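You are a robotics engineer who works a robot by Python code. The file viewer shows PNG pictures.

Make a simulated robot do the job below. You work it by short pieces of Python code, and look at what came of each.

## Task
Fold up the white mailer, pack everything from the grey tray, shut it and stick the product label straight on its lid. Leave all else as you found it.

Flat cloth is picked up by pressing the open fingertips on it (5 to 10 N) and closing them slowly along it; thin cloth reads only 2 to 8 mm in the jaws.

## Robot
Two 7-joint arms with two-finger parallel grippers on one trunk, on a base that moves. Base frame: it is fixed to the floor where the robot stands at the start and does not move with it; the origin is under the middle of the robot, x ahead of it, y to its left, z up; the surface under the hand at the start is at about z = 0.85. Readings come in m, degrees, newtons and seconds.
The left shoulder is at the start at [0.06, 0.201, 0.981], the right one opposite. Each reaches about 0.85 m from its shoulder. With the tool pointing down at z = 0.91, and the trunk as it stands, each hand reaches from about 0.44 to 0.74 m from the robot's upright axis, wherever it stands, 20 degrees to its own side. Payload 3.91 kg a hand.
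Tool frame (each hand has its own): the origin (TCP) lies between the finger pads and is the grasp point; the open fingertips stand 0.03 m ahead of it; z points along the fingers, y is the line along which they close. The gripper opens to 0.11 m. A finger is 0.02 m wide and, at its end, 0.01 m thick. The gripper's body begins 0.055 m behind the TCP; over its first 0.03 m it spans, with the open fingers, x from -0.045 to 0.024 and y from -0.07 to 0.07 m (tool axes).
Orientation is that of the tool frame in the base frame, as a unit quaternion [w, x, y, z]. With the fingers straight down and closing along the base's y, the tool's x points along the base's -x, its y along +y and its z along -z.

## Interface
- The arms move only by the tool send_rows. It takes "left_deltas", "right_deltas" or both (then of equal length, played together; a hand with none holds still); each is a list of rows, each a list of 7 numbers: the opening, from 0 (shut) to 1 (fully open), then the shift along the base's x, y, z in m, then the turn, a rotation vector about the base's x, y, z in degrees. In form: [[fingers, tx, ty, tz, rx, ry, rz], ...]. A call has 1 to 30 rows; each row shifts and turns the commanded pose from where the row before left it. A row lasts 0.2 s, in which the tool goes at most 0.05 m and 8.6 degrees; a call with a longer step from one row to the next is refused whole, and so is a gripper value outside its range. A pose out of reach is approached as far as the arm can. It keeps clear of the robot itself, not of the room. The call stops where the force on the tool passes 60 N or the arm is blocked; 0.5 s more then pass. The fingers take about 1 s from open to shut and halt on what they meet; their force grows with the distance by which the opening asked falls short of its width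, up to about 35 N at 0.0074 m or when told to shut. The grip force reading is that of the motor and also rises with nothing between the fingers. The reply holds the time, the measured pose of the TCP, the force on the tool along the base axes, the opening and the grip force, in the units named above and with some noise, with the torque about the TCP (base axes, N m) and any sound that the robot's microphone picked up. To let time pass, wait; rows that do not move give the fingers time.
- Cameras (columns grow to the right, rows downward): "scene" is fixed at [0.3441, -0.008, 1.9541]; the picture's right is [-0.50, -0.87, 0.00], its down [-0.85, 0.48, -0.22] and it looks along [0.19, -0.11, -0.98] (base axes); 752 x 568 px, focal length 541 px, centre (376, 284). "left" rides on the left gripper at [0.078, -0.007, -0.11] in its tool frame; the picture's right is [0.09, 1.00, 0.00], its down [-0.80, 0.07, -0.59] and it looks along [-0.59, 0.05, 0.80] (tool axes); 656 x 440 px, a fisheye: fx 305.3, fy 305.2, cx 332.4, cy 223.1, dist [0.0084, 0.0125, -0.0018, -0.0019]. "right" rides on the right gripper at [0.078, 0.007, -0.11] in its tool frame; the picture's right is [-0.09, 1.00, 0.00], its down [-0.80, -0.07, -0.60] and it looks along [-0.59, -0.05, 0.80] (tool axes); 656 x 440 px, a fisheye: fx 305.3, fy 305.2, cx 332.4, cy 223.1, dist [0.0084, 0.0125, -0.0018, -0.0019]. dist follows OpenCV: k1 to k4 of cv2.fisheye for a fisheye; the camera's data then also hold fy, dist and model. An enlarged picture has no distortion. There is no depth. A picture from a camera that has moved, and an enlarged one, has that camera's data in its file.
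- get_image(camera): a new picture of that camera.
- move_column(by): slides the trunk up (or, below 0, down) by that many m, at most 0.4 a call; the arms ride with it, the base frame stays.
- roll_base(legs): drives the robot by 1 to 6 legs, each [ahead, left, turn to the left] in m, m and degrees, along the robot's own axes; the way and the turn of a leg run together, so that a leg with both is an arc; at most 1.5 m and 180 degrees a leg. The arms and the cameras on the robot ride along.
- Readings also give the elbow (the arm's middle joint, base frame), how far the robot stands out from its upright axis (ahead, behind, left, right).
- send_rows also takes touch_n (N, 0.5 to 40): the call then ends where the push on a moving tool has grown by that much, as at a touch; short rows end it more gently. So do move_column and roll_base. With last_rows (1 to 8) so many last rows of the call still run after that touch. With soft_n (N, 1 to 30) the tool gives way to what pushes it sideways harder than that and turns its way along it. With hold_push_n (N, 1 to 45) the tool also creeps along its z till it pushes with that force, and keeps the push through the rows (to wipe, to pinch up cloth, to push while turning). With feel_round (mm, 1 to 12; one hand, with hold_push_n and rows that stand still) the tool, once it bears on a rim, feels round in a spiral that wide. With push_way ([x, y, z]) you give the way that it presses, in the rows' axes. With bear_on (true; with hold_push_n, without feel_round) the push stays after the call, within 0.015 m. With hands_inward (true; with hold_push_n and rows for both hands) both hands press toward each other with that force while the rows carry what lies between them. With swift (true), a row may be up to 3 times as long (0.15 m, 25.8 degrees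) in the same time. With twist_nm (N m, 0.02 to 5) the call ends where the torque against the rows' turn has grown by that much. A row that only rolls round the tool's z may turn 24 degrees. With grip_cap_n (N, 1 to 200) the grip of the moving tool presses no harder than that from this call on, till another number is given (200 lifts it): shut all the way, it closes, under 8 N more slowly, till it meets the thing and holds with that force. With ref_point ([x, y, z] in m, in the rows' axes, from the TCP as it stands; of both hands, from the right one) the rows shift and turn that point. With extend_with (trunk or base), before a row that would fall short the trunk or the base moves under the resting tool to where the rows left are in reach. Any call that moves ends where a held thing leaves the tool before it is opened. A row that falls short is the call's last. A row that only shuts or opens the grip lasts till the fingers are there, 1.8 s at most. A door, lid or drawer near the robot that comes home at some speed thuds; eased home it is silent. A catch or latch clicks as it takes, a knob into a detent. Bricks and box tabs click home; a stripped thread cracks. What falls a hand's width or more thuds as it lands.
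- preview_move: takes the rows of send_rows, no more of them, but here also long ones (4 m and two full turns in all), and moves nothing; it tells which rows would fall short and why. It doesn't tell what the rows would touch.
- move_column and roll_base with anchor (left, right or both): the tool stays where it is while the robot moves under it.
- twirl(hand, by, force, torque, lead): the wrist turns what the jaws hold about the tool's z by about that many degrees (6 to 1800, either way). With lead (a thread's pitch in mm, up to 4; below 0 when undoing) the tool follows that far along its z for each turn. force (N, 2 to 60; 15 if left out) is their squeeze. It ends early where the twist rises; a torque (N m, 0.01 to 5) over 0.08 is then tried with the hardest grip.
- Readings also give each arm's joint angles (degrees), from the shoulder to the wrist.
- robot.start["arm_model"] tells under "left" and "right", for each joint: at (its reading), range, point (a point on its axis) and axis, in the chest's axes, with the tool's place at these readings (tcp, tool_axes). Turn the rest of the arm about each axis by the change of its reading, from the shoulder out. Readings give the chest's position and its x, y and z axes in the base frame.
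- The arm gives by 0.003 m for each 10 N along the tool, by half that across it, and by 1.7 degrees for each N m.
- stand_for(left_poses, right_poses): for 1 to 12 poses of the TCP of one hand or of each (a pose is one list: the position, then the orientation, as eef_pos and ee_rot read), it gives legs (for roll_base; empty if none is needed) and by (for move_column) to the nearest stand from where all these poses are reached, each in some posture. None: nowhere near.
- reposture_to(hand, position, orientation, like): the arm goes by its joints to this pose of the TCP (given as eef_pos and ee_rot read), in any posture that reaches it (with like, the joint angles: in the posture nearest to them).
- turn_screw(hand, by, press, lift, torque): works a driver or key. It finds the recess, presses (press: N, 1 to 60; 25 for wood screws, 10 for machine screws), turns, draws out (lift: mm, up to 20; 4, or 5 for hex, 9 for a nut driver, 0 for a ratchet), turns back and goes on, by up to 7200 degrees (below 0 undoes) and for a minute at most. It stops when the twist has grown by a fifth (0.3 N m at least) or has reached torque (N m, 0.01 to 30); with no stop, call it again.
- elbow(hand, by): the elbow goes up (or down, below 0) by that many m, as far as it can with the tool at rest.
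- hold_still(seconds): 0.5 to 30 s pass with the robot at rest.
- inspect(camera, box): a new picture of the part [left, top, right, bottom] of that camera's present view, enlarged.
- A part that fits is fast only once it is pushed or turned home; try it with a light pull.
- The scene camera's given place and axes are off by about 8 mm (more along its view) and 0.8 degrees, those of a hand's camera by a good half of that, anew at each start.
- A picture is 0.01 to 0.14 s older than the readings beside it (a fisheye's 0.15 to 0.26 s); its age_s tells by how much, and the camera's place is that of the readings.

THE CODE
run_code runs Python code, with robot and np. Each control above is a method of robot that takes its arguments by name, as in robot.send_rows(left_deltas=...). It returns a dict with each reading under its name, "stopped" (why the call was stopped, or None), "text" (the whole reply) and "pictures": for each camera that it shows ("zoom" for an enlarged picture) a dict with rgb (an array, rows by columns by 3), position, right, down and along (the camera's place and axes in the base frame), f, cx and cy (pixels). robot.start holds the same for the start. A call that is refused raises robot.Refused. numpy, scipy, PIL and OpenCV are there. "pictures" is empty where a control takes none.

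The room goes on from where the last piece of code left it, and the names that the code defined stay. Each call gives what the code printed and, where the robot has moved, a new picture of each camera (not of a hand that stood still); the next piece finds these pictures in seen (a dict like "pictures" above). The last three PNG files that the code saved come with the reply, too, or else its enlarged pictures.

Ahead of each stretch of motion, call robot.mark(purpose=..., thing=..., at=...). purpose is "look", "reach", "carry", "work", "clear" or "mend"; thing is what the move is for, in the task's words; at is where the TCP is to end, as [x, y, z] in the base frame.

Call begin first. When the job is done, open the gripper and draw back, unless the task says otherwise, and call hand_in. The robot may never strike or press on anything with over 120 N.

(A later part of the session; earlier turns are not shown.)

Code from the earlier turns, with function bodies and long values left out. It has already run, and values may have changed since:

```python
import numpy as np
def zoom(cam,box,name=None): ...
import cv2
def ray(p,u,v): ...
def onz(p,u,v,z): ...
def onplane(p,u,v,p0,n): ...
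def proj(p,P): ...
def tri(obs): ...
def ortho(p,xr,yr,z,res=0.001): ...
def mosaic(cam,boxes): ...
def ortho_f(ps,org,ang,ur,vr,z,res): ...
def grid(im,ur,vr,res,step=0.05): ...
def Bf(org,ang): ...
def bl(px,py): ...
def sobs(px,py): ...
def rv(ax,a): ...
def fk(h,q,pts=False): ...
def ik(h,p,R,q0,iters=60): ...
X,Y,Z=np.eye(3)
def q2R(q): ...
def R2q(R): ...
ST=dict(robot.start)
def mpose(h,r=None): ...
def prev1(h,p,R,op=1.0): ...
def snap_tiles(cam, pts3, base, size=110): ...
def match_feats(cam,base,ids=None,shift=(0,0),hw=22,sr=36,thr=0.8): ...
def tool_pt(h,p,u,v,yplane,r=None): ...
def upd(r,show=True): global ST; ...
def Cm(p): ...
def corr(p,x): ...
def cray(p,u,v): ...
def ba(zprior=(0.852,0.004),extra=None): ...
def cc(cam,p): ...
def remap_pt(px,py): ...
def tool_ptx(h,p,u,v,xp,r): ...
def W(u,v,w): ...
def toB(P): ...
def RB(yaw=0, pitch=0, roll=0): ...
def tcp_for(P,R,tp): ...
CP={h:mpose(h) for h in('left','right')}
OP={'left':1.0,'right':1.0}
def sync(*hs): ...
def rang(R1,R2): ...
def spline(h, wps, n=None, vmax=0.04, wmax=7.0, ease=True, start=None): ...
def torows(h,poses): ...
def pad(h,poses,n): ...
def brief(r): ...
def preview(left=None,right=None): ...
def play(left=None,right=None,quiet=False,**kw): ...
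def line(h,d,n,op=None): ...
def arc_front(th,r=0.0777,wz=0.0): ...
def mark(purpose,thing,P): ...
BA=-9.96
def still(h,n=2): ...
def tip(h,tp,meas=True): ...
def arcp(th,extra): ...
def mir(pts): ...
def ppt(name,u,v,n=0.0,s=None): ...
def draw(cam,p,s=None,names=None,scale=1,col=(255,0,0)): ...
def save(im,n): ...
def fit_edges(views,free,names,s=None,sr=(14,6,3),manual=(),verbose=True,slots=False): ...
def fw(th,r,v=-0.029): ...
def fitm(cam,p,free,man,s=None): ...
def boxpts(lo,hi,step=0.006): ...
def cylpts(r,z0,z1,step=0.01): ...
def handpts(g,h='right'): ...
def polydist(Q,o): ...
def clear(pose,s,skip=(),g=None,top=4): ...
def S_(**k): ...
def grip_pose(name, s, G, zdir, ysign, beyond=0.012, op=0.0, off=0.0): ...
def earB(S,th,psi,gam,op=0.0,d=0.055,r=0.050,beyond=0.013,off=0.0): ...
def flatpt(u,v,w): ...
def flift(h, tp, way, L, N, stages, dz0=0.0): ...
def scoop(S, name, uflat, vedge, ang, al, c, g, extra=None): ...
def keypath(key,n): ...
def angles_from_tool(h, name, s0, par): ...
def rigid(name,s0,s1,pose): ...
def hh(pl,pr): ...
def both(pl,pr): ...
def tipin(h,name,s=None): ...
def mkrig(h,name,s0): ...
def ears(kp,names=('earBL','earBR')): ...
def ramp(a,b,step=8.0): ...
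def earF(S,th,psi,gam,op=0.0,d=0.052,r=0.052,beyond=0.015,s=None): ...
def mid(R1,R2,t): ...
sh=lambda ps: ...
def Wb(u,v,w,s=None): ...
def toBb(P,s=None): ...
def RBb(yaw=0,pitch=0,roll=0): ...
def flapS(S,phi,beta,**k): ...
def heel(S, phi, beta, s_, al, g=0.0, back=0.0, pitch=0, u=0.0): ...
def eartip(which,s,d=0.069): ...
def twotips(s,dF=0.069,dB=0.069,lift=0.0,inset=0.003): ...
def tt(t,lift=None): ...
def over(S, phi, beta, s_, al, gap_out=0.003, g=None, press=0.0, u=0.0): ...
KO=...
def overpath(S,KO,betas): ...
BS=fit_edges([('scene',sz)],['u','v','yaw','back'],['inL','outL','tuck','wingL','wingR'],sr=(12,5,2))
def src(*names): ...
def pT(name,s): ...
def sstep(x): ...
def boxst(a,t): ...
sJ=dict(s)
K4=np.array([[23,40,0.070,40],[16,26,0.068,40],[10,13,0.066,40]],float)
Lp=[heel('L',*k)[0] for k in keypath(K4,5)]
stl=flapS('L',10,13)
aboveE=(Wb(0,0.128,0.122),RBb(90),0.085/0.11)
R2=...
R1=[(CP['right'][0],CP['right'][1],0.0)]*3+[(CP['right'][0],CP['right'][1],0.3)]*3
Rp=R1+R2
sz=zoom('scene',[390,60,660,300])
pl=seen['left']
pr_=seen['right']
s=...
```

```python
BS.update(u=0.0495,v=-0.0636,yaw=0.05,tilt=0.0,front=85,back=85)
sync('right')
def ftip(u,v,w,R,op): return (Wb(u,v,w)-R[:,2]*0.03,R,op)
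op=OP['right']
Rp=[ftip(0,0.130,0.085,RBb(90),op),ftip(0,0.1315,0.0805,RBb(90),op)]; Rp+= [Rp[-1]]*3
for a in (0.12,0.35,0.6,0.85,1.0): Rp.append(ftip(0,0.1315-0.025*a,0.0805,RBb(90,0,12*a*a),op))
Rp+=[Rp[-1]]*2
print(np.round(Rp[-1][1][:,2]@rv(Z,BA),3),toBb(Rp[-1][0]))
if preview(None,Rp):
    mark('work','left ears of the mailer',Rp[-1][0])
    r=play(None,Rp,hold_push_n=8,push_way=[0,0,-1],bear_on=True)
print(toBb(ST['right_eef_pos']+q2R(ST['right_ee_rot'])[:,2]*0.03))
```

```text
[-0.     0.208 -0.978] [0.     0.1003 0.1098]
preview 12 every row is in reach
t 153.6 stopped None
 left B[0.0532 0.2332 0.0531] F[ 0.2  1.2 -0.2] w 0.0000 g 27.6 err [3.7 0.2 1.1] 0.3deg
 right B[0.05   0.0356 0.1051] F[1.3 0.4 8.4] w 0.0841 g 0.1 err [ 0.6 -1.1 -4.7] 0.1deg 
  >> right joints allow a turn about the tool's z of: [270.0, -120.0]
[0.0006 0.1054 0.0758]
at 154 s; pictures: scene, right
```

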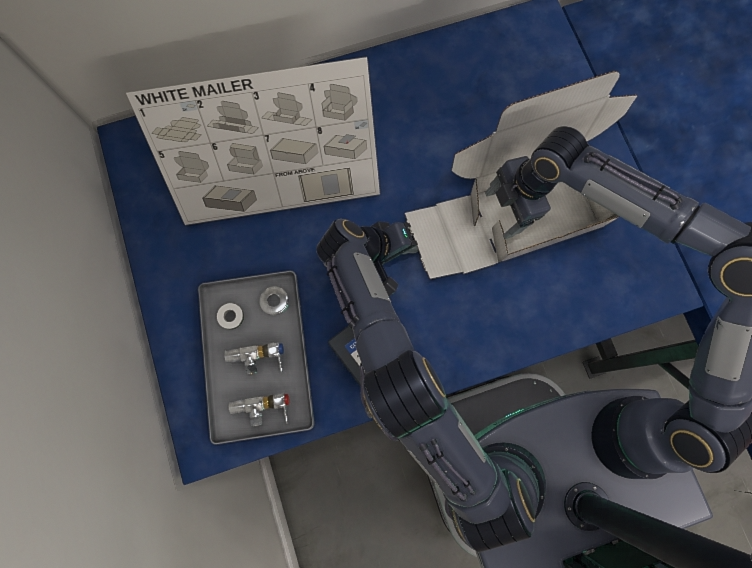

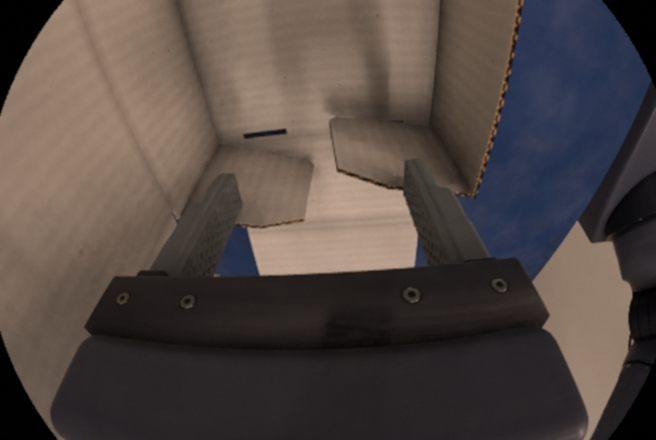

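```python
sz=zoom('scene',[430,140,580,290]); pl=robot.get_image(camera='left')['pictures']['left']; pr_=seen['right']
s=flapS('L',11.2,12,earFL=100,earBL=80,front=88)
s['inL']=6.7
s=fitm('right',pr_,['earFL','front'],[('earFL',(-0.14,0.196,0),(338,169)),('earFL',(-0.156,0.121,0),(475,195)),('earFL',(-0.087,0.196,0),(330,121))],s=s)
s=fitm('right',pr_,['earBL','back'],[('earBL',(0.14,0.196,0),(304,220)),('earBL',(0.156,0.121,0),(179,221)),('earBL',(0.087,0.196,0),(313,163))],s=s)
save(draw('scene',sz,s),'a.png'); save(draw('left',pl,s,scale=2),'b.png'); save(draw('right',pr_,s,scale=2),'c.png')
print(ST['right_wrist_torque'])
for k,sg in(('earFL',-1),('earBL',1)):
    print(k,[toBb(ppt(k,sg*np.interp(r_,[0,0.05,0.075],[0.156,0.1525,0.14]),0.121+r_,0,s)) for r_ in(0.035,0.042,0.05)])
```

```text
fit n 8 med 3.21 {'earFL': 101.2774, 'front': 87.5513}
fit n 8 med 2.83 {'earBL': 76.8405, 'back': 83.2513}
[0.13, 0.31, -0.01]
earFL [array([-0.049 ,  0.1142,  0.0765]), array([-0.0422,  0.1128,  0.0764]), array([-0.0343,  0.1112,  0.0761])]
earBL [array([0.055 , 0.129 , 0.0786]), array([0.0481, 0.1306, 0.079 ]), array([0.0403, 0.1324, 0.0793])]
at 154 s; pictures: a.png, b.png, c.png
```

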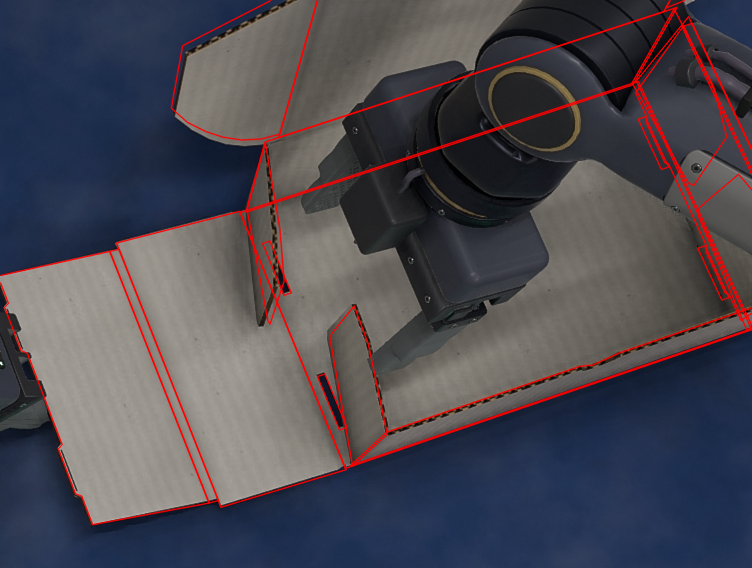

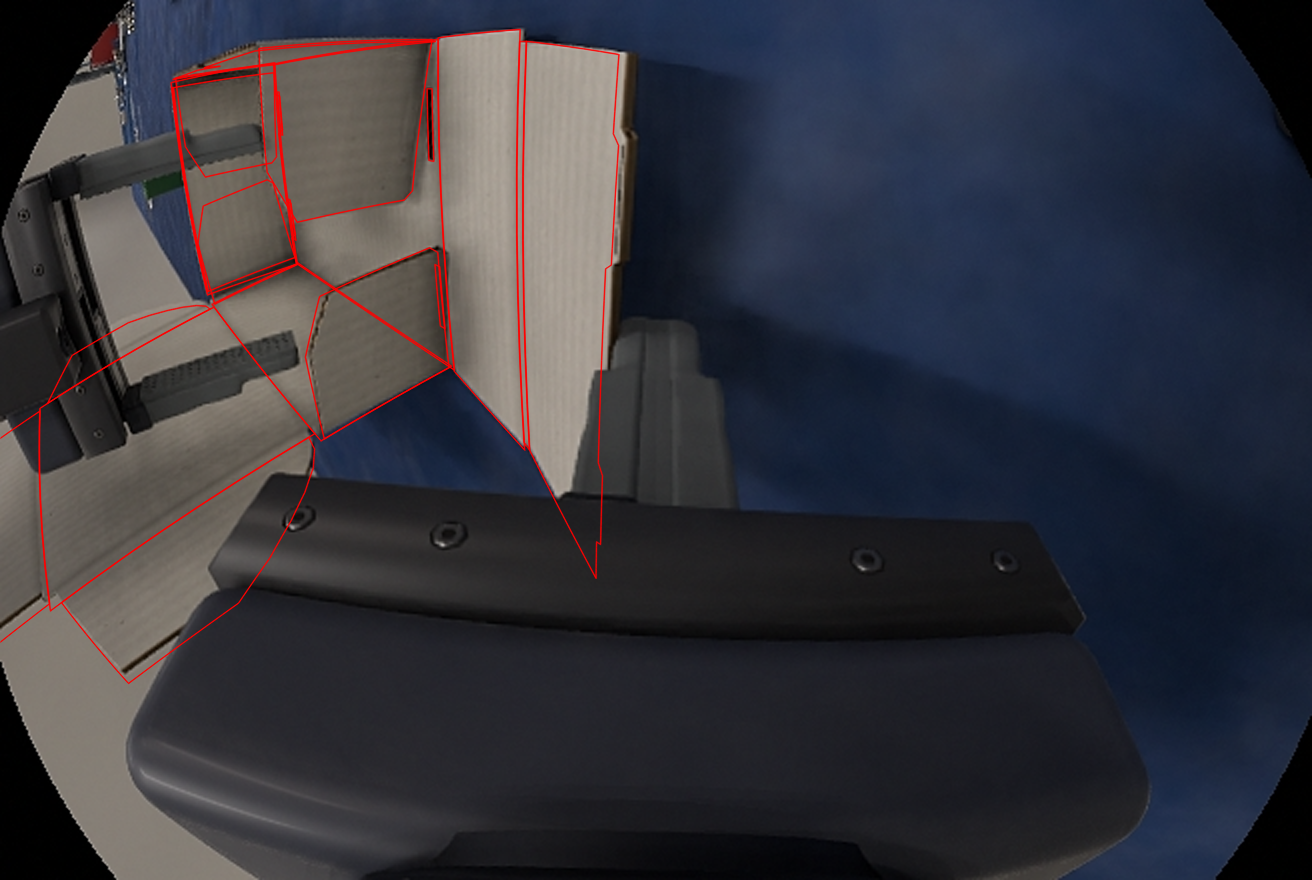

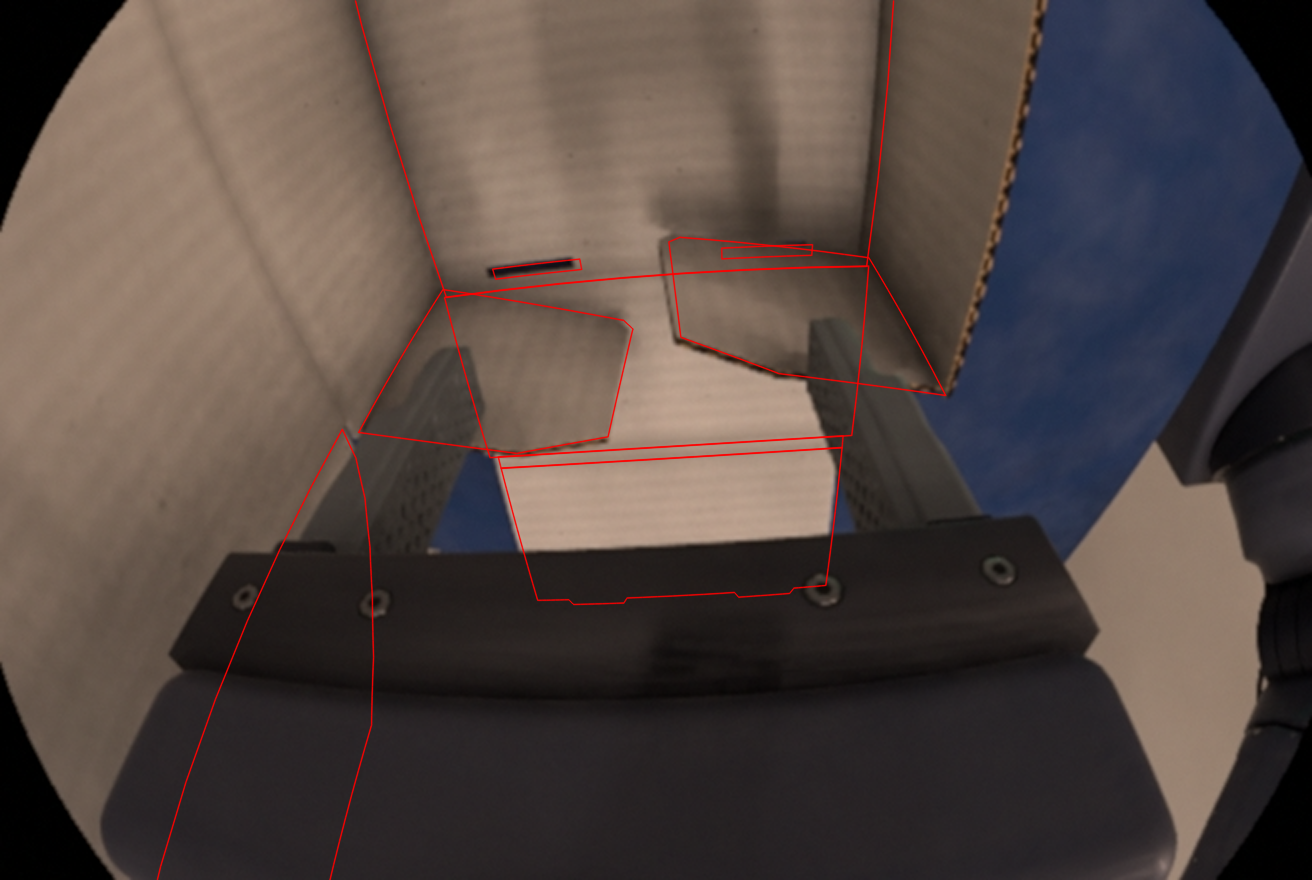

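```python
sync('right'); CP['right']=(CP['right'][0]-[0,0,0.0036],CP['right'][1])
op=OP['right']
R1=[ftip(0,0.106,0.084,RBb(90,0,9),op),ftip(0,0.116,0.089,RBb(90,0,1),op),ftip(0,0.128,0.088,RBb(90,0,-7),op),ftip(0,0.1345,0.084,RBb(90,0,-13),op),ftip(0,0.135,0.081,RBb(90,0,-15),op)]
mark('mend','left ears of the mailer',R1[-1][0])
r=play(None,R1)
print(toBb(ST['right_eef_pos']+q2R(ST['right_ee_rot'])[:,2]*0.03))
```

```text
t 155.0 stopped None
 left B[0.0532 0.2335 0.0529] F[ 0.1  0.5 -0.2] w 0.0000 g 27.2 err [3.7 0.5 0.9] 0.3deg
 right B[0.0487 0.0794 0.1114] F[-0.6  0.1  0.9] w 0.0840 g 0.0 err [-0.7  0.3  1.4] 0.4deg 
  >> right joints allow a turn about the tool's z of: [240.0, -120.0]
[-0.0006  0.1351  0.0825]
at 155 s; pictures: scene, right
```

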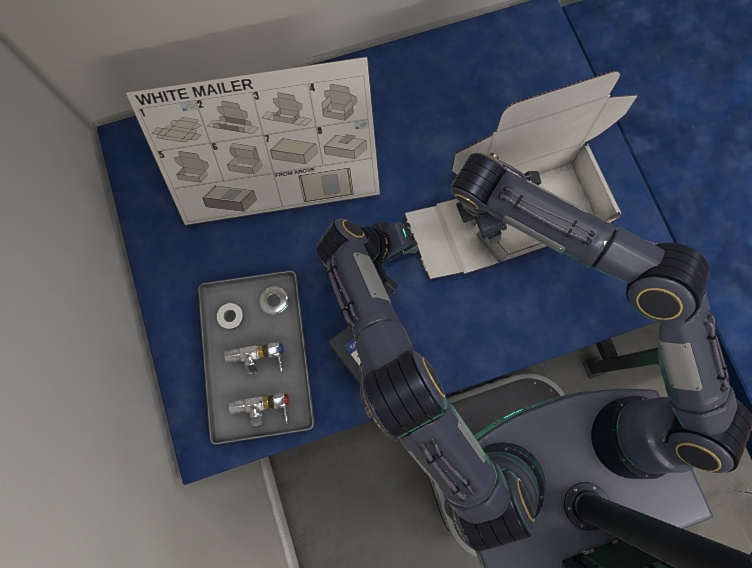

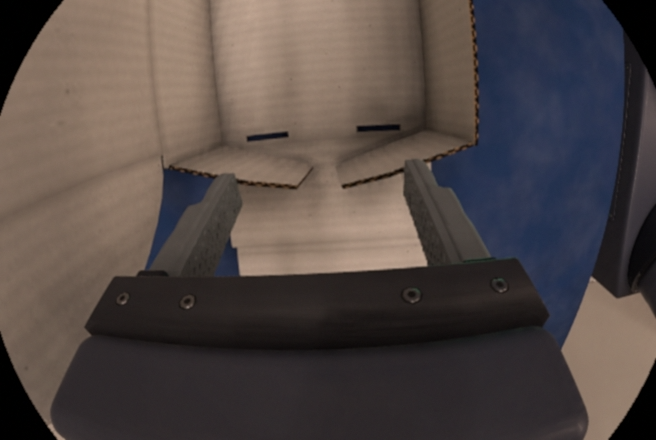

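```python
pl=robot.get_image(camera='left')['pictures']['left']; pr_=seen['right']
s=flapS('L',11.2,12,earFL=73,earBL=73)
s=fitm('right',pr_,['earFL','front'],[('earFL',(-0.14,0.196,0),(343,186)),('earFL',(-0.156,0.121,0),(474,145))],s=s)
s=fitm('right',pr_,['earBL','back'],[('earBL',(0.14,0.196,0),(297,187)),('earBL',(0.156,0.121,0),(168,166))],s=s)
for k,sg in(('earFL',-1),('earBL',1)):
    print(k,[toBb(ppt(k,sg*np.interp(r_,[0,0.05,0.075],[0.156,0.1525,0.14]),0.121+r_,0,s)) for r_ in(0.035,0.042,0.05)])
im=draw('right',pr_,s,scale=2,names=['earFL','earBL']); p,R=mpose('right'); q=cc('right',pr_)
for x in(-0.01,0,0.01):
    for y in(-0.046,0.046):
        uv=(proj(q,p+R@np.array([x,y,0.03]))+0.5)*2-0.5; cv2.circle(im,tuple(int(round(a)) for a in uv),3,(0,255,0),-1)
save(im,'c.png')
z=zoom('left',[60,30,260,230],'b.png')
```

```text
fit n 6 med 1.18 {'earFL': 73.7474, 'front': 86.6881}
fit n 6 med 0.09 {'earBL': 75.1566, 'back': 84.7611}
earFL [array([-0.0509,  0.1308,  0.077 ]), array([-0.0442,  0.1328,  0.0769]), array([-0.0365,  0.135 ,  0.0768])]
earBL [array([0.0532, 0.13  , 0.0779]), array([0.0464, 0.1318, 0.0781]), array([0.0387, 0.1338, 0.0782])]
at 155 s; pictures: c.png, b.png
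```

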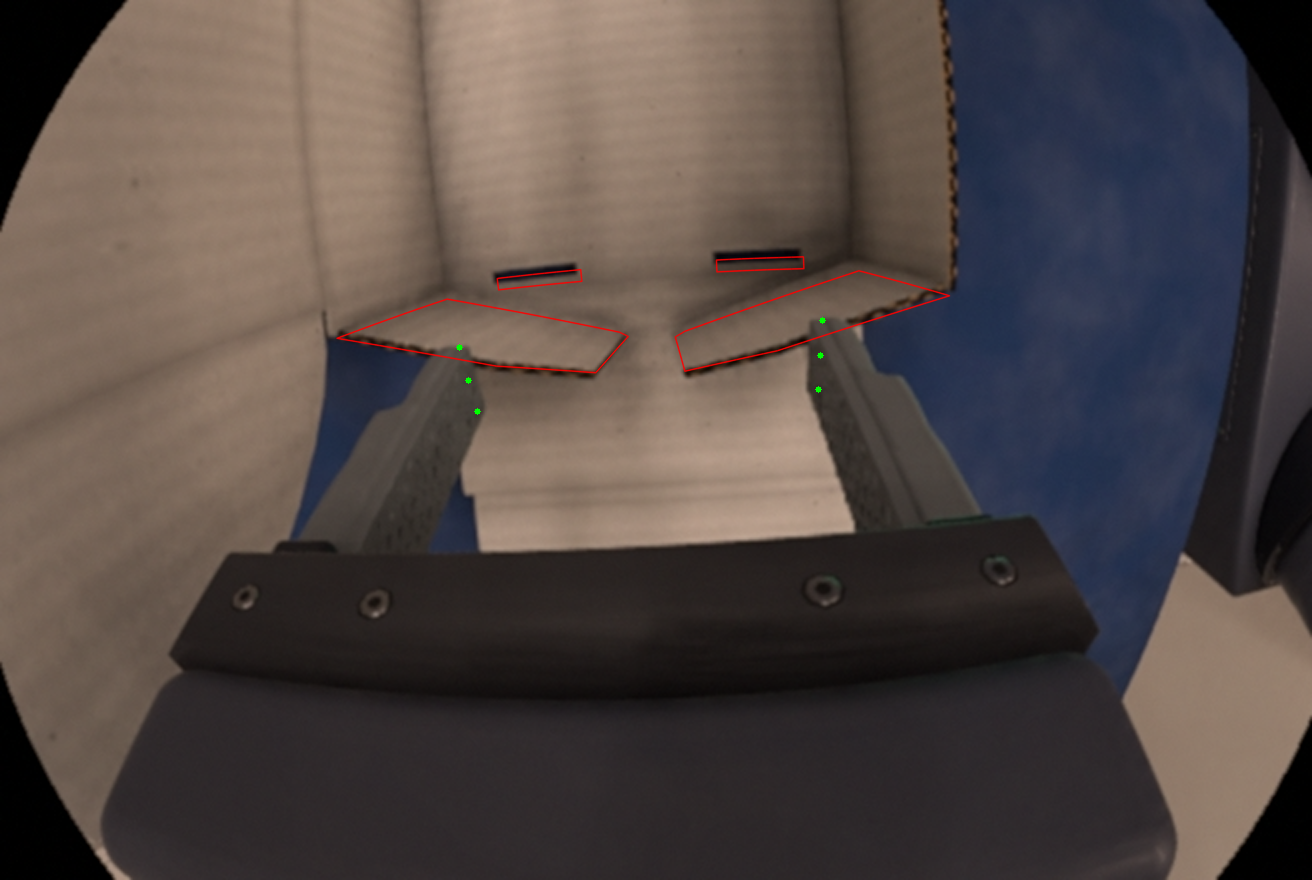

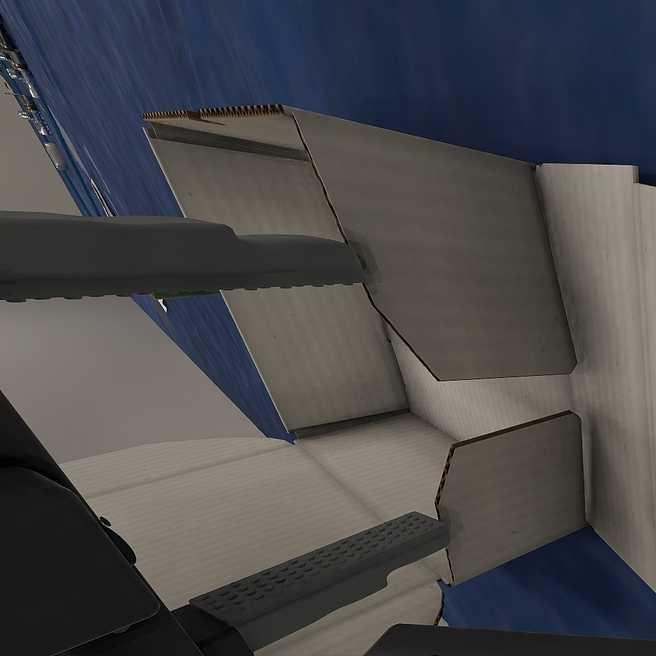

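```python
sync('right')
Rp=[ftip(0,0.132,0.0805,RBb(90,0,-15),op)]*4
for a in (0.12,0.35,0.6,0.85,1.0): Rp.append(ftip(0,0.132-0.023*a,0.0805,RBb(90,0,-15),op))
for a in (-11,-5,-1): Rp.append(ftip(0,0.109,0.0805,RBb(90,0,a),op))
Rp+=[Rp[-1]]*2
mark('work','left ears of the mailer',Rp[-1][0])
r=play(None,Rp,hold_push_n=10,push_way=[0,0,-1],bear_on=True)
print(toBb(ST['right_eef_pos']+q2R(ST['right_ee_rot'])[:,2]*0.03),ST['right_wrist_torque'])
```

```text
t 158.0 stopped None
 left B[0.0533 0.2335 0.0532] F[-0.1  1.4  0. ] w 0.0000 g 27.2 err [3.8 0.5 1.2] 0.3deg
 right B[0.0502 0.0479 0.1076] F[-0.   0.8  8.9] w 0.0836 g 0.0 err [ 0.8  2.  -2.9] 0.6deg 
  >> right joints allow a turn about the tool's z of: [260.0, -130.0]
[0.0009 0.1112 0.0776] [0.03, -0.01, 0.02]
at 158 s; pictures: scene, right
```

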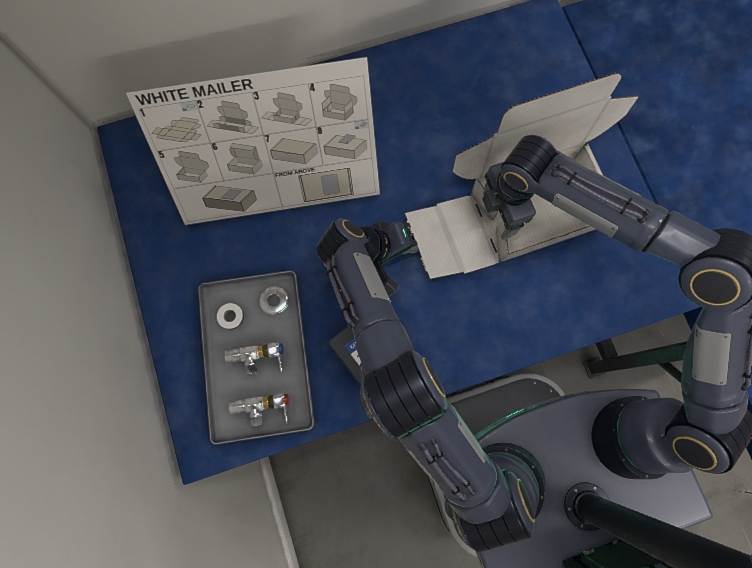

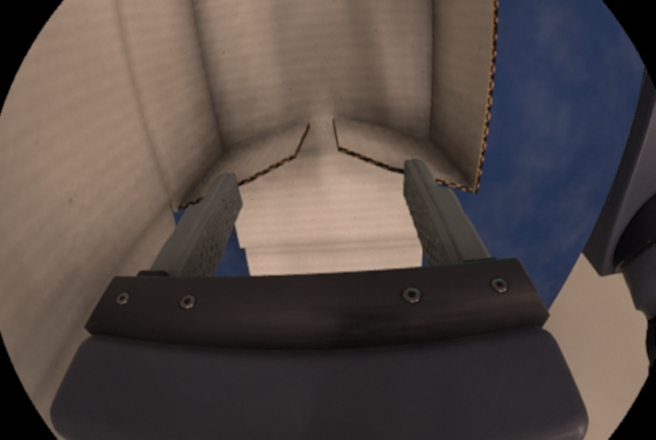

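```python
sync('left')
K5=np.array([[11,12,0.066,40],[25,18,0.064,42],[44,21,0.061,44],[63,22,0.059,44]],float)
ks=keypath(K5,9); Lp=[heel('L',*k)[0] for k in ks]
pR=(*mpose('right'),OP['right'])
for p,k in zip(Lp,ks):
    st=flapS('L',k[0],k[1],earFL=105,earBL=105)
    print(np.round(k[:2]),toB(p[0]),clear(p,st,skip=('inL',),top=2),'|',clear(pR,st,skip=('earFL','earBL'),top=2),'|',hh(p,pR))
if preview(Lp):
    mark('work','left side flap of the mailer',Lp[-1][0])
    r=play(Lp+[Lp[-1]])
```

```text
[15. 14.] [0.0492 0.2263 0.0671] fp-table 39 fm-table 44 | fm-lid 29 fm-wingL 29 | 125
[20. 16.] [0.0493 0.2193 0.0811] fp-table 53 fm-table 59 | fm-lid 29 fm-wingL 29 | 117
[25. 18.] [0.0493 0.2103 0.0946] fm-stripL 60 body-inL 60 | fm-lid 29 fm-wingL 29 | 109
[31. 19.] [0.0493 0.1993 0.1077] fm-stripL 59 fp-stripL 59 | fm-lid 29 fm-wingL 29 | 99
[37. 20.] [0.0493 0.1867 0.1195] fp-stripL 57 fm-stripL 57 | fm-lid 29 fm-wingL 29 | 84
[44. 21.] [0.0493 0.1731 0.1297] fp-stripL 54 fm-stripL 55 | fm-lid 29 fm-wingL 29 | 67
[50. 21.] [0.0493 0.1592 0.1381] fp-stripL 51 fm-stripL 53 | fm-lid 29 fm-wingL 29 | 51
[57. 22.] [0.0493 0.1447 0.1449] fp-stripL 48 fm-stripL 51 | body-inL 28 fm-lid 29 | 35
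[63. 22.] [0.0493 0.1299 0.15  ] fp-stripL 46 fm-stripL 50 | body-inL 12 fm-lid 29 | 20
preview 9 every row is in reach
t 160.2 stopped None
 left B[0.0489 0.1301 0.1517] F[ 0.3  1.3 -0.2] w 0.0000 g 27.4 err [-0.4  0.3  1.7] 0.3deg
 right B[0.0502 0.0479 0.1076] F[-0.4  0.1 10.7] w 0.0836 g 0.0 err [ 0.8  2.  -2.9] 0.6deg 
  >> left joints allow a turn about the tool's z of: [220.0, -190.0]
at 160 s; pictures: scene, left
```

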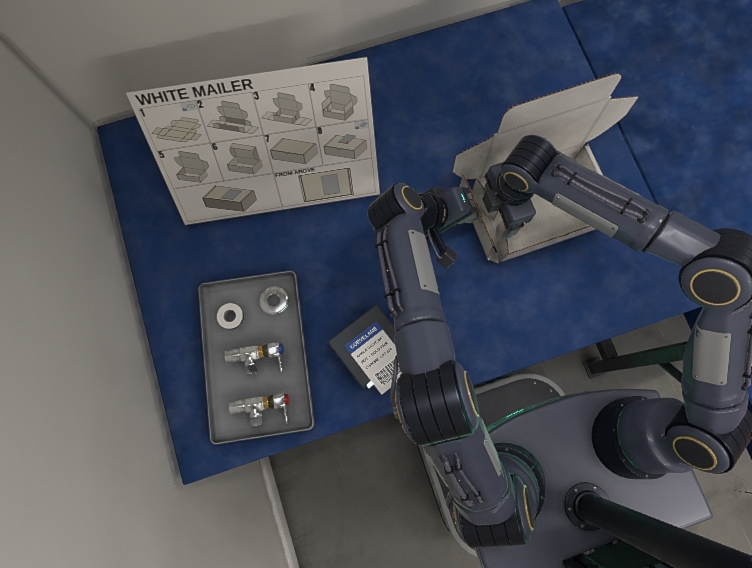

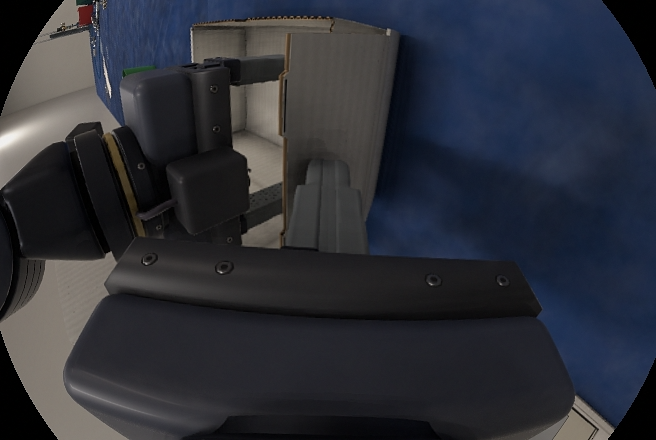

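```python
sz=zoom('scene',[405,60,675,300]); pl=seen['left']
s=flapS('L',63,22,earFL=105,earBL=105)
s=fit_edges([('scene',sz),('left',pl)],['u','v','yaw','outL','inL','back'],['outL','stripL','inL','wingL','tuck','wingR'],s=s,sr=(10,6,3))
save(draw('scene',sz,s),'a.png'); save(draw('left',pl,s,scale=2),'b.png')
```

```text
fit n 231 med 0.29 {'u': 0.0489, 'v': -0.0643, 'yaw': 0.1972, 'outL': 62.2167, 'inL': 14.1229, 'back': 85.3597}
at 160 s; pictures: a.png, b.png
```

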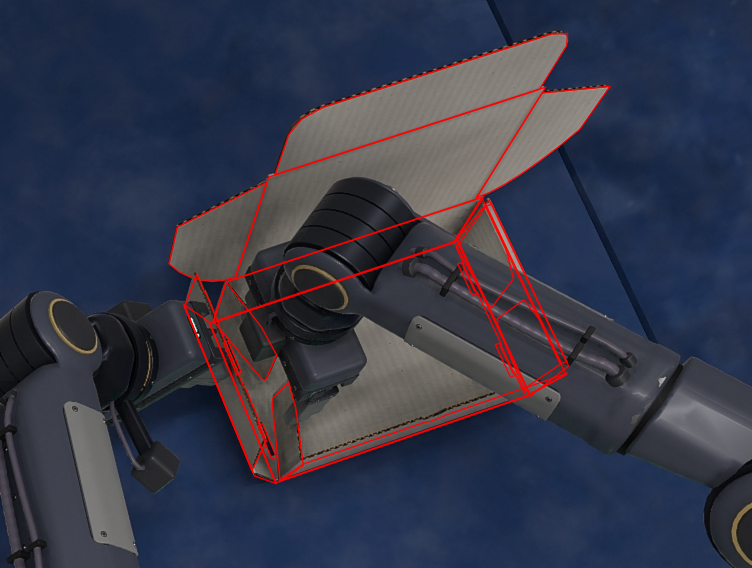

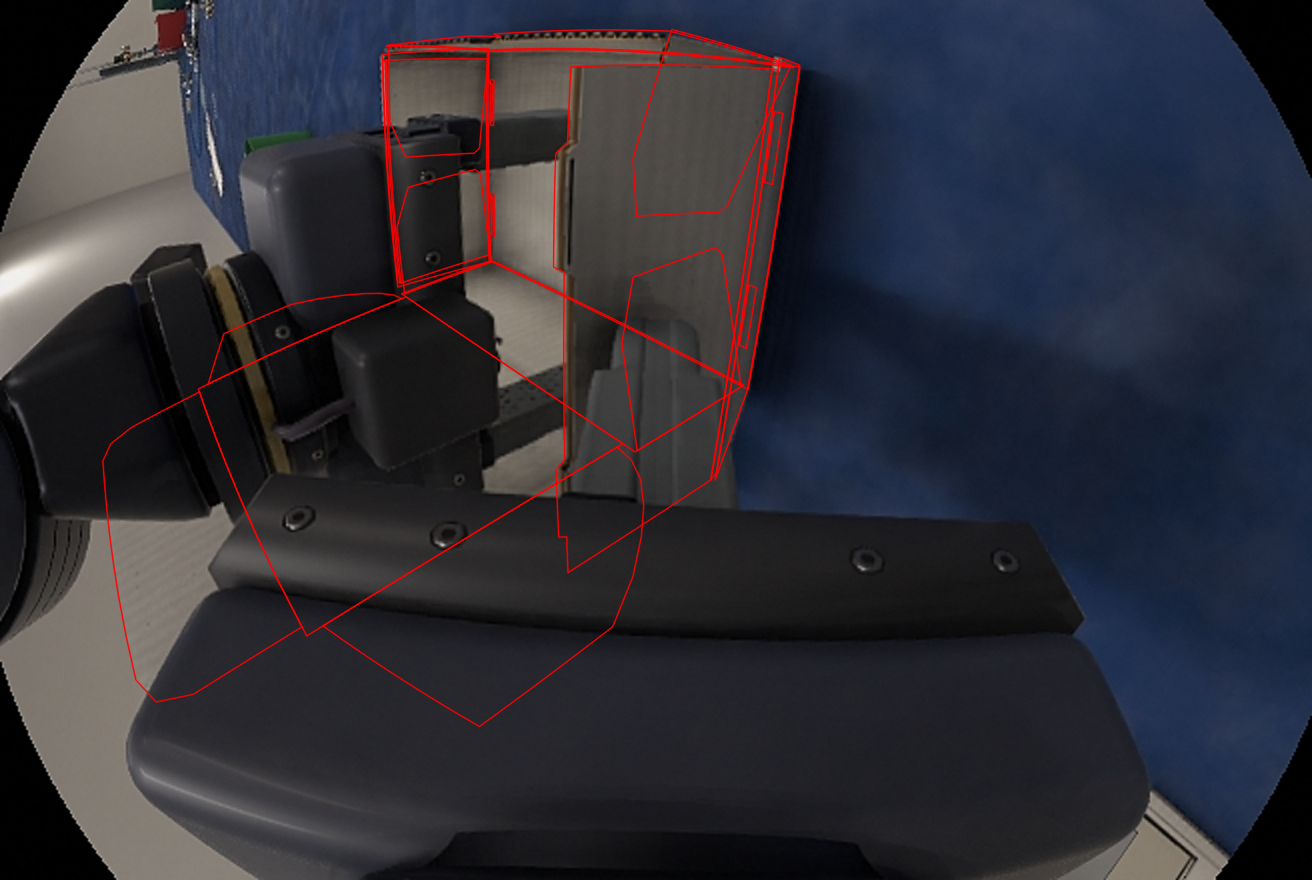

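```python
BS.update(u=0.049,v=-0.064,yaw=0.15)
sync('left'); sync('right'); CP['right']=(CP['right'][0]-[0,0,0.0045],CP['right'][1]); op=OP['right']
K6=np.array([[62,24,0.059,44],[50,19,0.060,44],[39,14,0.061,44]],float)
Lp=[heel('L',*k)[0] for k in keypath(K6,4)]
R0=[(CP['right'][0],CP['right'][1],op)]*3+[ftip(0.0005,0.1125,0.0815,RBb(90),op),ftip(0,0.108,0.089,RBb(90,0,1),op)]
R1=spline('right',[ftip(0,0.065,0.082,RBb(90,0,5),op),ftip(0,0.0,0.04,RBb(90,0,9),op),ftip(0,-0.02,0.008,RBb(90,0,10),op)],start=R0[-1])
Rp=R0+R1; st=flapS('L',39,14,earFL=80,earBL=80)
for p in Rp[3:]: print(toBb(p[0]),clear(p,st,top=3))
pRf=ftip(0,-0.02,0.005,RBb(90,0,10),op)
print([hh(p,pRf) for p in overpath('L',KO,[12,30,52,74,93,112,130,150,167,180])])
print([clear(pRf,flapS('L',90,b),top=1,skip=('base',)) for b in (70,90,110,130)])
if preview(Lp,Rp):
    mark('reach','floor of the mailer',Rp[-1][0])
    r=play(Lp,Rp)
    r=play(None,still('right',3),hold_push_n=11,push_way=[0,0,-1],bear_on=True)
```

```text
[0.0005 0.1125 0.1115] fm-earBL 4 fp-earFL 4 fm-wingL 29
[-0.      0.1075  0.119 ] fm-earBL 13 fp-earFL 13 fm-lid 30
[-0.      0.0923  0.1179] fm-earBL 24 fp-earFL 24 fm-lid 30
[-0.      0.0635  0.1122] fm-lid 30 body-lid 33 fp-front 34
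[0.     0.0295 0.0973] fm-lid 28 fm-back 29 fp-front 29
[-0.     -0.0004  0.0739] fp-front 26 fm-back 26 fm-lid 28
[-0.     -0.0181  0.0512] fm-base 17 fp-base 17 fm-table 20
[-0.     -0.0252  0.0375] fm-base 3 fp-base 3 fm-table 6
[100, 82, 69, 53, 43, 40, 40, 43, 48, 54]
['fm-table 3', 'fm-table 3', 'fm-table 3', 'fm-table 3']
preview 11 every row is in reach
t 163.5 stopped None
 left B[0.049  0.1884 0.117 ] F[ 0.1  0.4 -0.6] w 0.0000 g 26.7 err [ 0.7 -0.3 -0.1] 0.2deg
 right B[ 0.0493 -0.0928  0.0368] F[ 0.5  0.1 -1.2] w 0.0839 g 0.0 err [ 0.2 -3.6 -0.7] 0.3deg 
  >> left joints allow a turn about the tool's z of: [210.0, -200.0] | right joints allow a turn about the tool's z of: [290.0, -110.0]
t 164.4 stopped None
 left B[0.0485 0.1886 0.1171] F[-1.4  0.4 -0.4] w 0.0000 g 27.6 err [ 0.2 -0.1 -0. ] 0.2deg
 right B[ 0.0485 -0.0929  0.0353] F[-1.8 -0.6 12.4] w 0.0837 g 0.1 err [-0.6 -3.7 -2.2] 0.3deg 
  >> right joints allow a turn about the tool's z of: [290.0, -110.0]
at 164 s; pictures: scene, right, left
```

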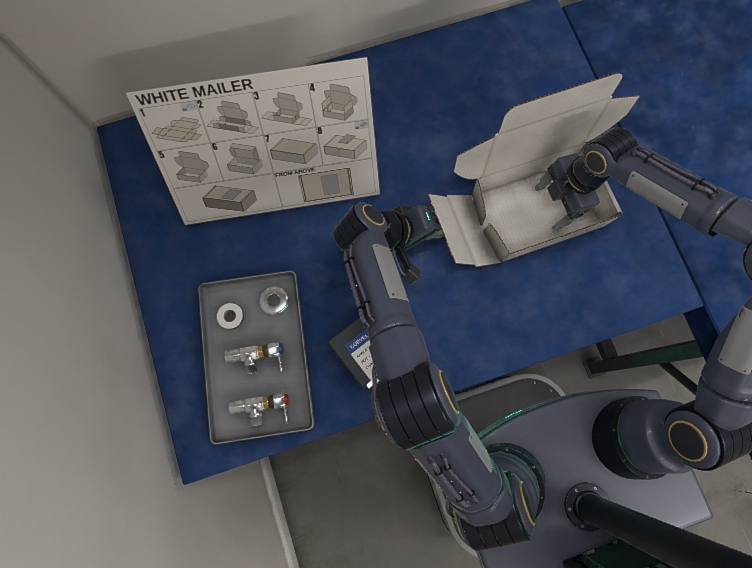

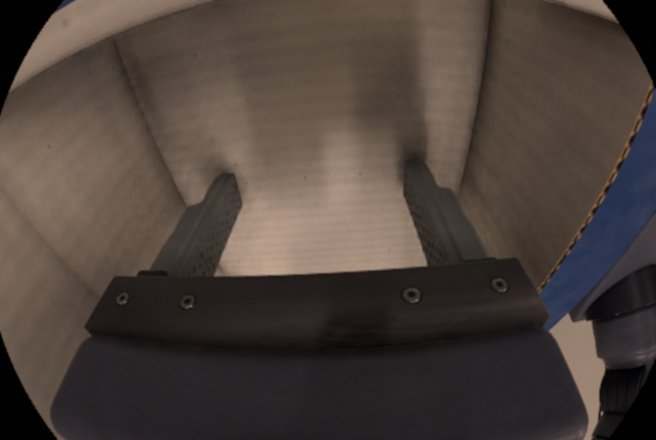

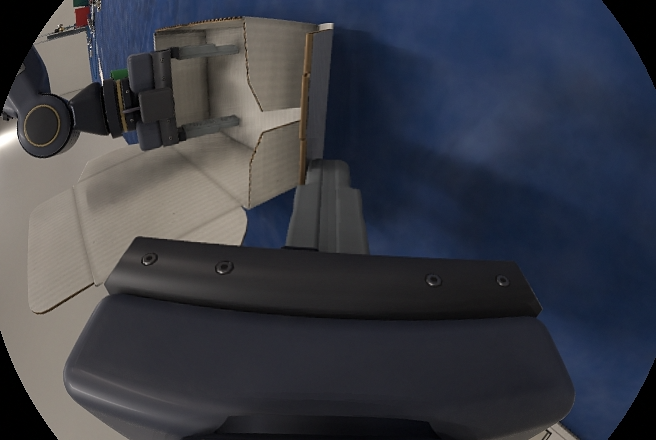

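```python
sz=zoom('scene',[405,60,675,300]); pl=seen['left']
s=flapS('L',39,14,earFL=80,earBL=80)
s=fit_edges([('scene',sz),('left',pl)],['u','v','yaw','outL','inL','back'],['outL','stripL','inL','wingL','tuck','wingR'],s=s,sr=(10,6,3))
save(draw('scene',sz,s),'a.png'); save(draw('left',pl,s,scale=2),'b.png'); save(sz['rgb'],'c.png')
```

```text
fit n 278 med 0.45 {'u': 0.0498, 'v': -0.0667, 'yaw': 0.3263, 'outL': 40.8298, 'inL': 2.9155, 'back': 85.6484}
at 164 s; pictures: a.png, b.png, c.png
```

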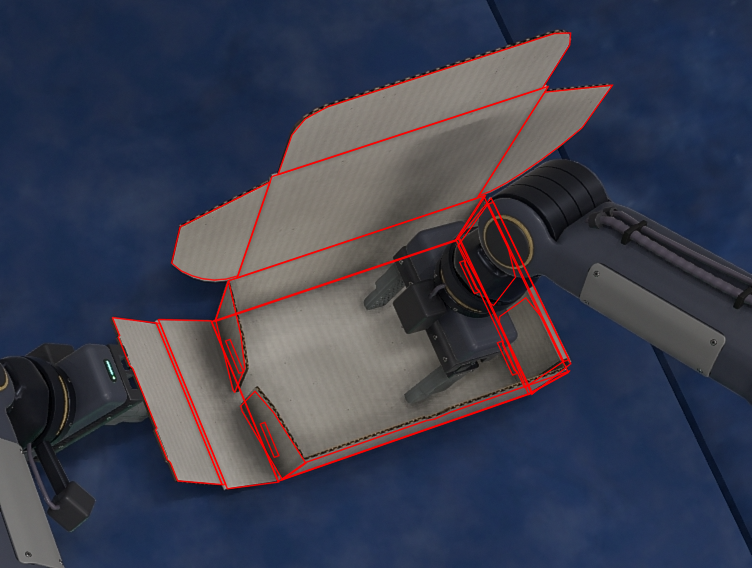

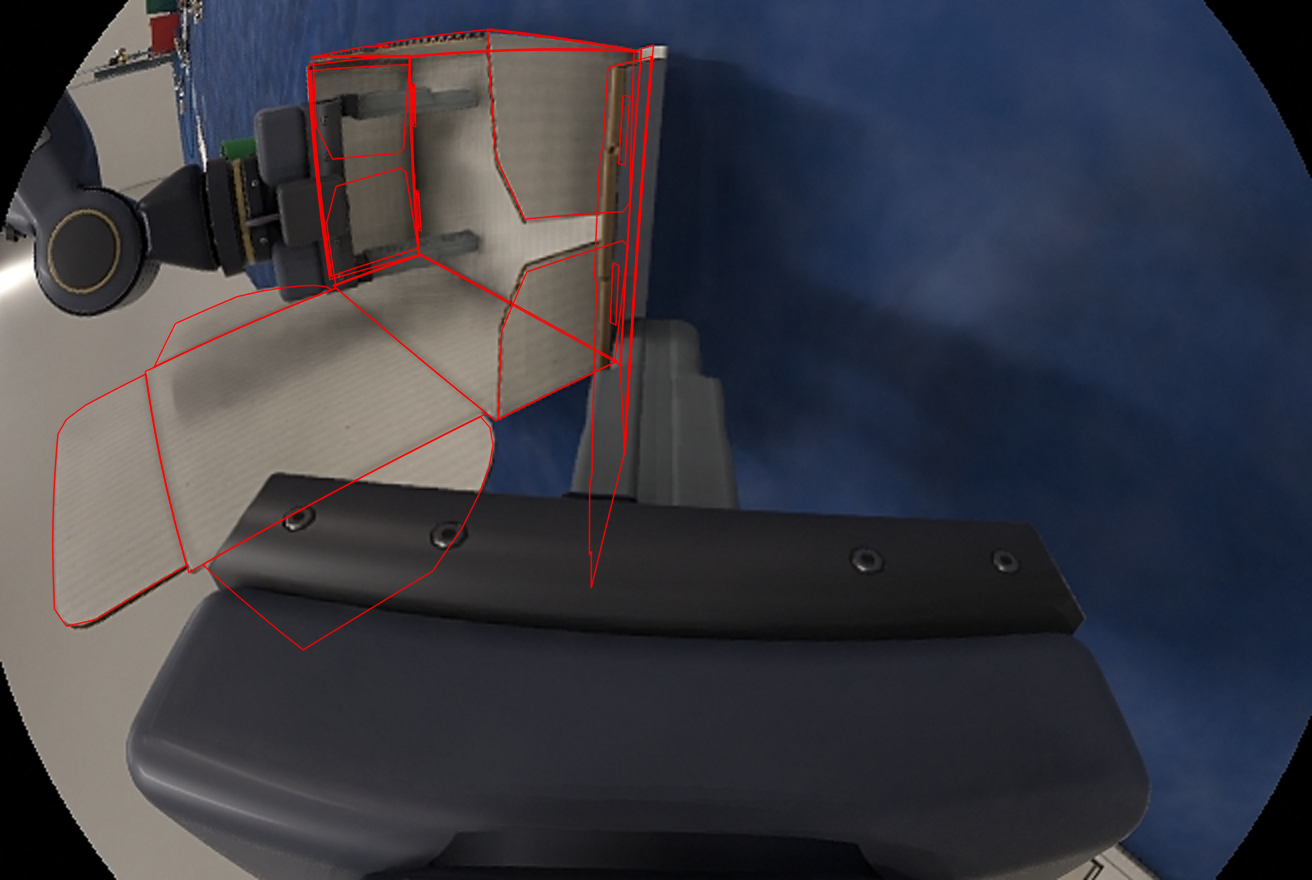

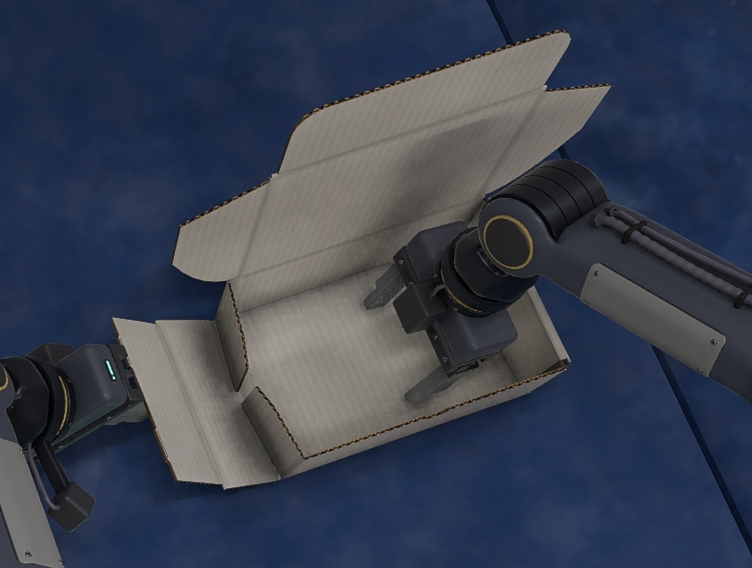

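```python
s=flapS('L',37,17,earFL=79,earBL=79)
s=fit_edges([('scene',sz)],['u','v','yaw','outL','inL','back'],['outL','stripL','inL','wingL','tuck','wingR'],s=s,sr=(6,3))
BS.update(u=0.0495,v=-0.0655,yaw=0.3,front=86,back=85.5)
sync('left')
K7=np.array([[38,16,0.061,44],[55,22,0.060,40],[72,24,0.058,32],[88,24,0.057,22]],float)
ks=keypath(K7,9); Lp=[heel('L',*k)[0] for k in ks]
pR=(*mpose('right'),OP['right'])
for p,k in zip(Lp,ks):
    st=flapS('L',k[0],k[1],earFL=90,earBL=90)
    print(np.round(k[:2]),toB(p[0]),clear(p,st,skip=('inL',),top=2),'|',hh(p,pR))
print([toB(p[0]) for p in overpath('L',KO,[20,25,30])])
if preview(Lp):
    mark('work','left side wall of the mailer',Lp[-1][0])
    r=play(Lp+[Lp[-1]])
```

```text
fit n 231 med 0.39 {'u': 0.0498, 'v': -0.0667, 'yaw': 0.3156, 'outL': 40.7826, 'inL': 1.3723, 'back': 85.6276}
[44. 19.] [0.0482 0.174  0.128 ] fp-stripL 55 fm-stripL 55 | 203
[49. 21.] [0.0483 0.1599 0.1376] fp-stripL 52 fm-stripL 54 | 190
[55. 22.] [0.0484 0.1455 0.1453] fp-stripL 50 fm-stripL 53 | 177
[61. 23.] [0.0485 0.1307 0.1513] fp-stripL 48 fm-stripL 51 | 164
[66. 24.] [0.0486 0.1156 0.1559] fp-stripL 47 body-wingL 50 | 150
[72. 24.] [0.0486 0.1009 0.159 ] fp-stripL 45 body-wingL 48 | 137
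[77. 24.] [0.0487 0.0867 0.1611] fp-stripL 44 body-wingL 47 | 125
[83. 24.] [0.0488 0.0726 0.162 ] fp-stripL 43 body-wingL 47 | 111
[88. 24.] [0.0488 0.0587 0.1618] fp-stripL 43 body-wingL 47 | 93
[array([0.0488, 0.0595, 0.1634]), array([0.0489, 0.0558, 0.1606]), array([0.0489, 0.0532, 0.1576])]
preview 9 every row is in reach
t 166.7 stopped None
 left B[0.0489 0.0597 0.1616] F[-0.6  1.4  0.6] w 0.0000 g 27.5 err [ 0.1  0.9 -0.2] 0.4deg
 right B[ 0.0486 -0.093   0.0354] F[-3.2 -1.3 11.8] w 0.0837 g 0.0 err [-0.4 -3.8 -2.1] 0.2deg 
  >> left joints allow a turn about the tool's z of: [210.0, -170.0]
at 167 s; pictures: scene, left
```

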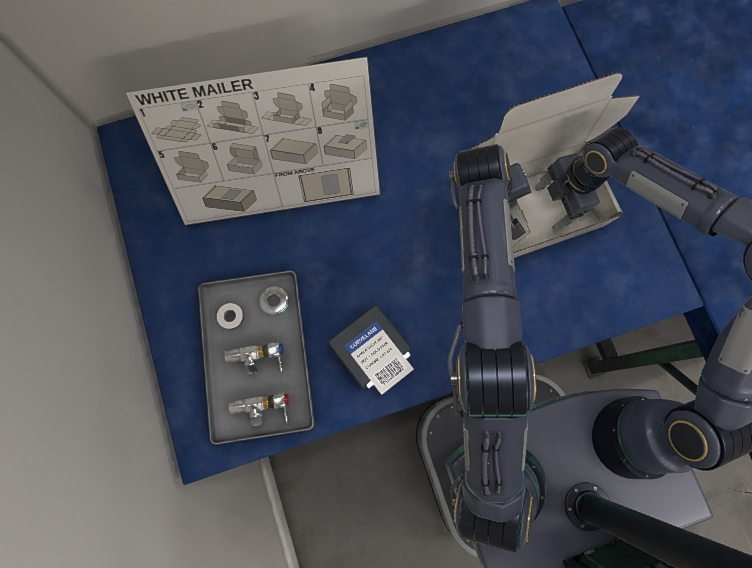

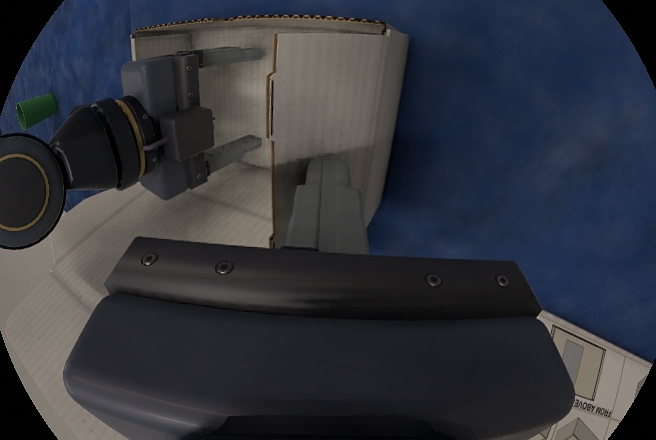

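```python
pl=seen['left']; s=flapS('L',88,24,earFL=90,earBL=90)
s=fitm('left',pl,['outL','stripL','inL'],[('outL',(-0.081,0.2033,-0.0015),(397,30)),('inL',(-0.0735,0.2858,-0.0015),(277,34)),('inL',(-0.027,0.2858,-0.0015),(272,139))],s=s)
save(draw('left',pl,s,scale=2),'b.png')
BS.update(v=-0.066,earFL=90,earBL=90)
Lp=overpath('L',KO,[31,41,52,63,74,84,93,101,107,112])
for p,b in zip(Lp,[31,41,52,63,74,84,93,101,107,112]): print(b,toBb(p[0]),round(p[2]*0.11,4),clear(p,flapS('L',90,b),skip=('inL',),top=3))
```

```text
fit n 9 med 0.63 {'outL': 87.7804, 'stripL': -4.7812, 'inL': 33.7203}
31 [-0.      0.1183  0.1569] 0.0136 fp-stripL 36 fp-outL 41 body-wingL 47
41 [0.     0.1152 0.1502] 0.0253 fp-stripL 28 fp-outL 34 fp-earBL 44
52 [0.     0.1129 0.1429] 0.0391 fp-stripL 22 fp-outL 26 fp-earBL 37
63 [0.     0.1118 0.1352] 0.0539 fp-stripL 18 fp-outL 21 fp-earBL 32
74 [-0.      0.1089  0.1273] 0.0621 fp-stripL 16 fp-outL 16 fp-earBL 27
84 [0.     0.1058 0.1195] 0.0662 fp-outL 12 fp-stripL 12 fp-earBL 23
93 [-0.      0.1033  0.112 ] 0.0669 fp-stripL 9 fp-outL 9 fp-earBL 18
101 [0.     0.1012 0.1052] 0.065 fp-outL 7 fp-stripL 7 fp-earBL 13
107 [-0.      0.1002  0.0997] 0.0629 fp-outL 6 fp-stripL 6 fp-earBL 9
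112 [0.     0.1001 0.0948] 0.0612 fp-outL 5 fp-stripL 5 fp-earFL 8
at 167 s; pictures: b.png
```

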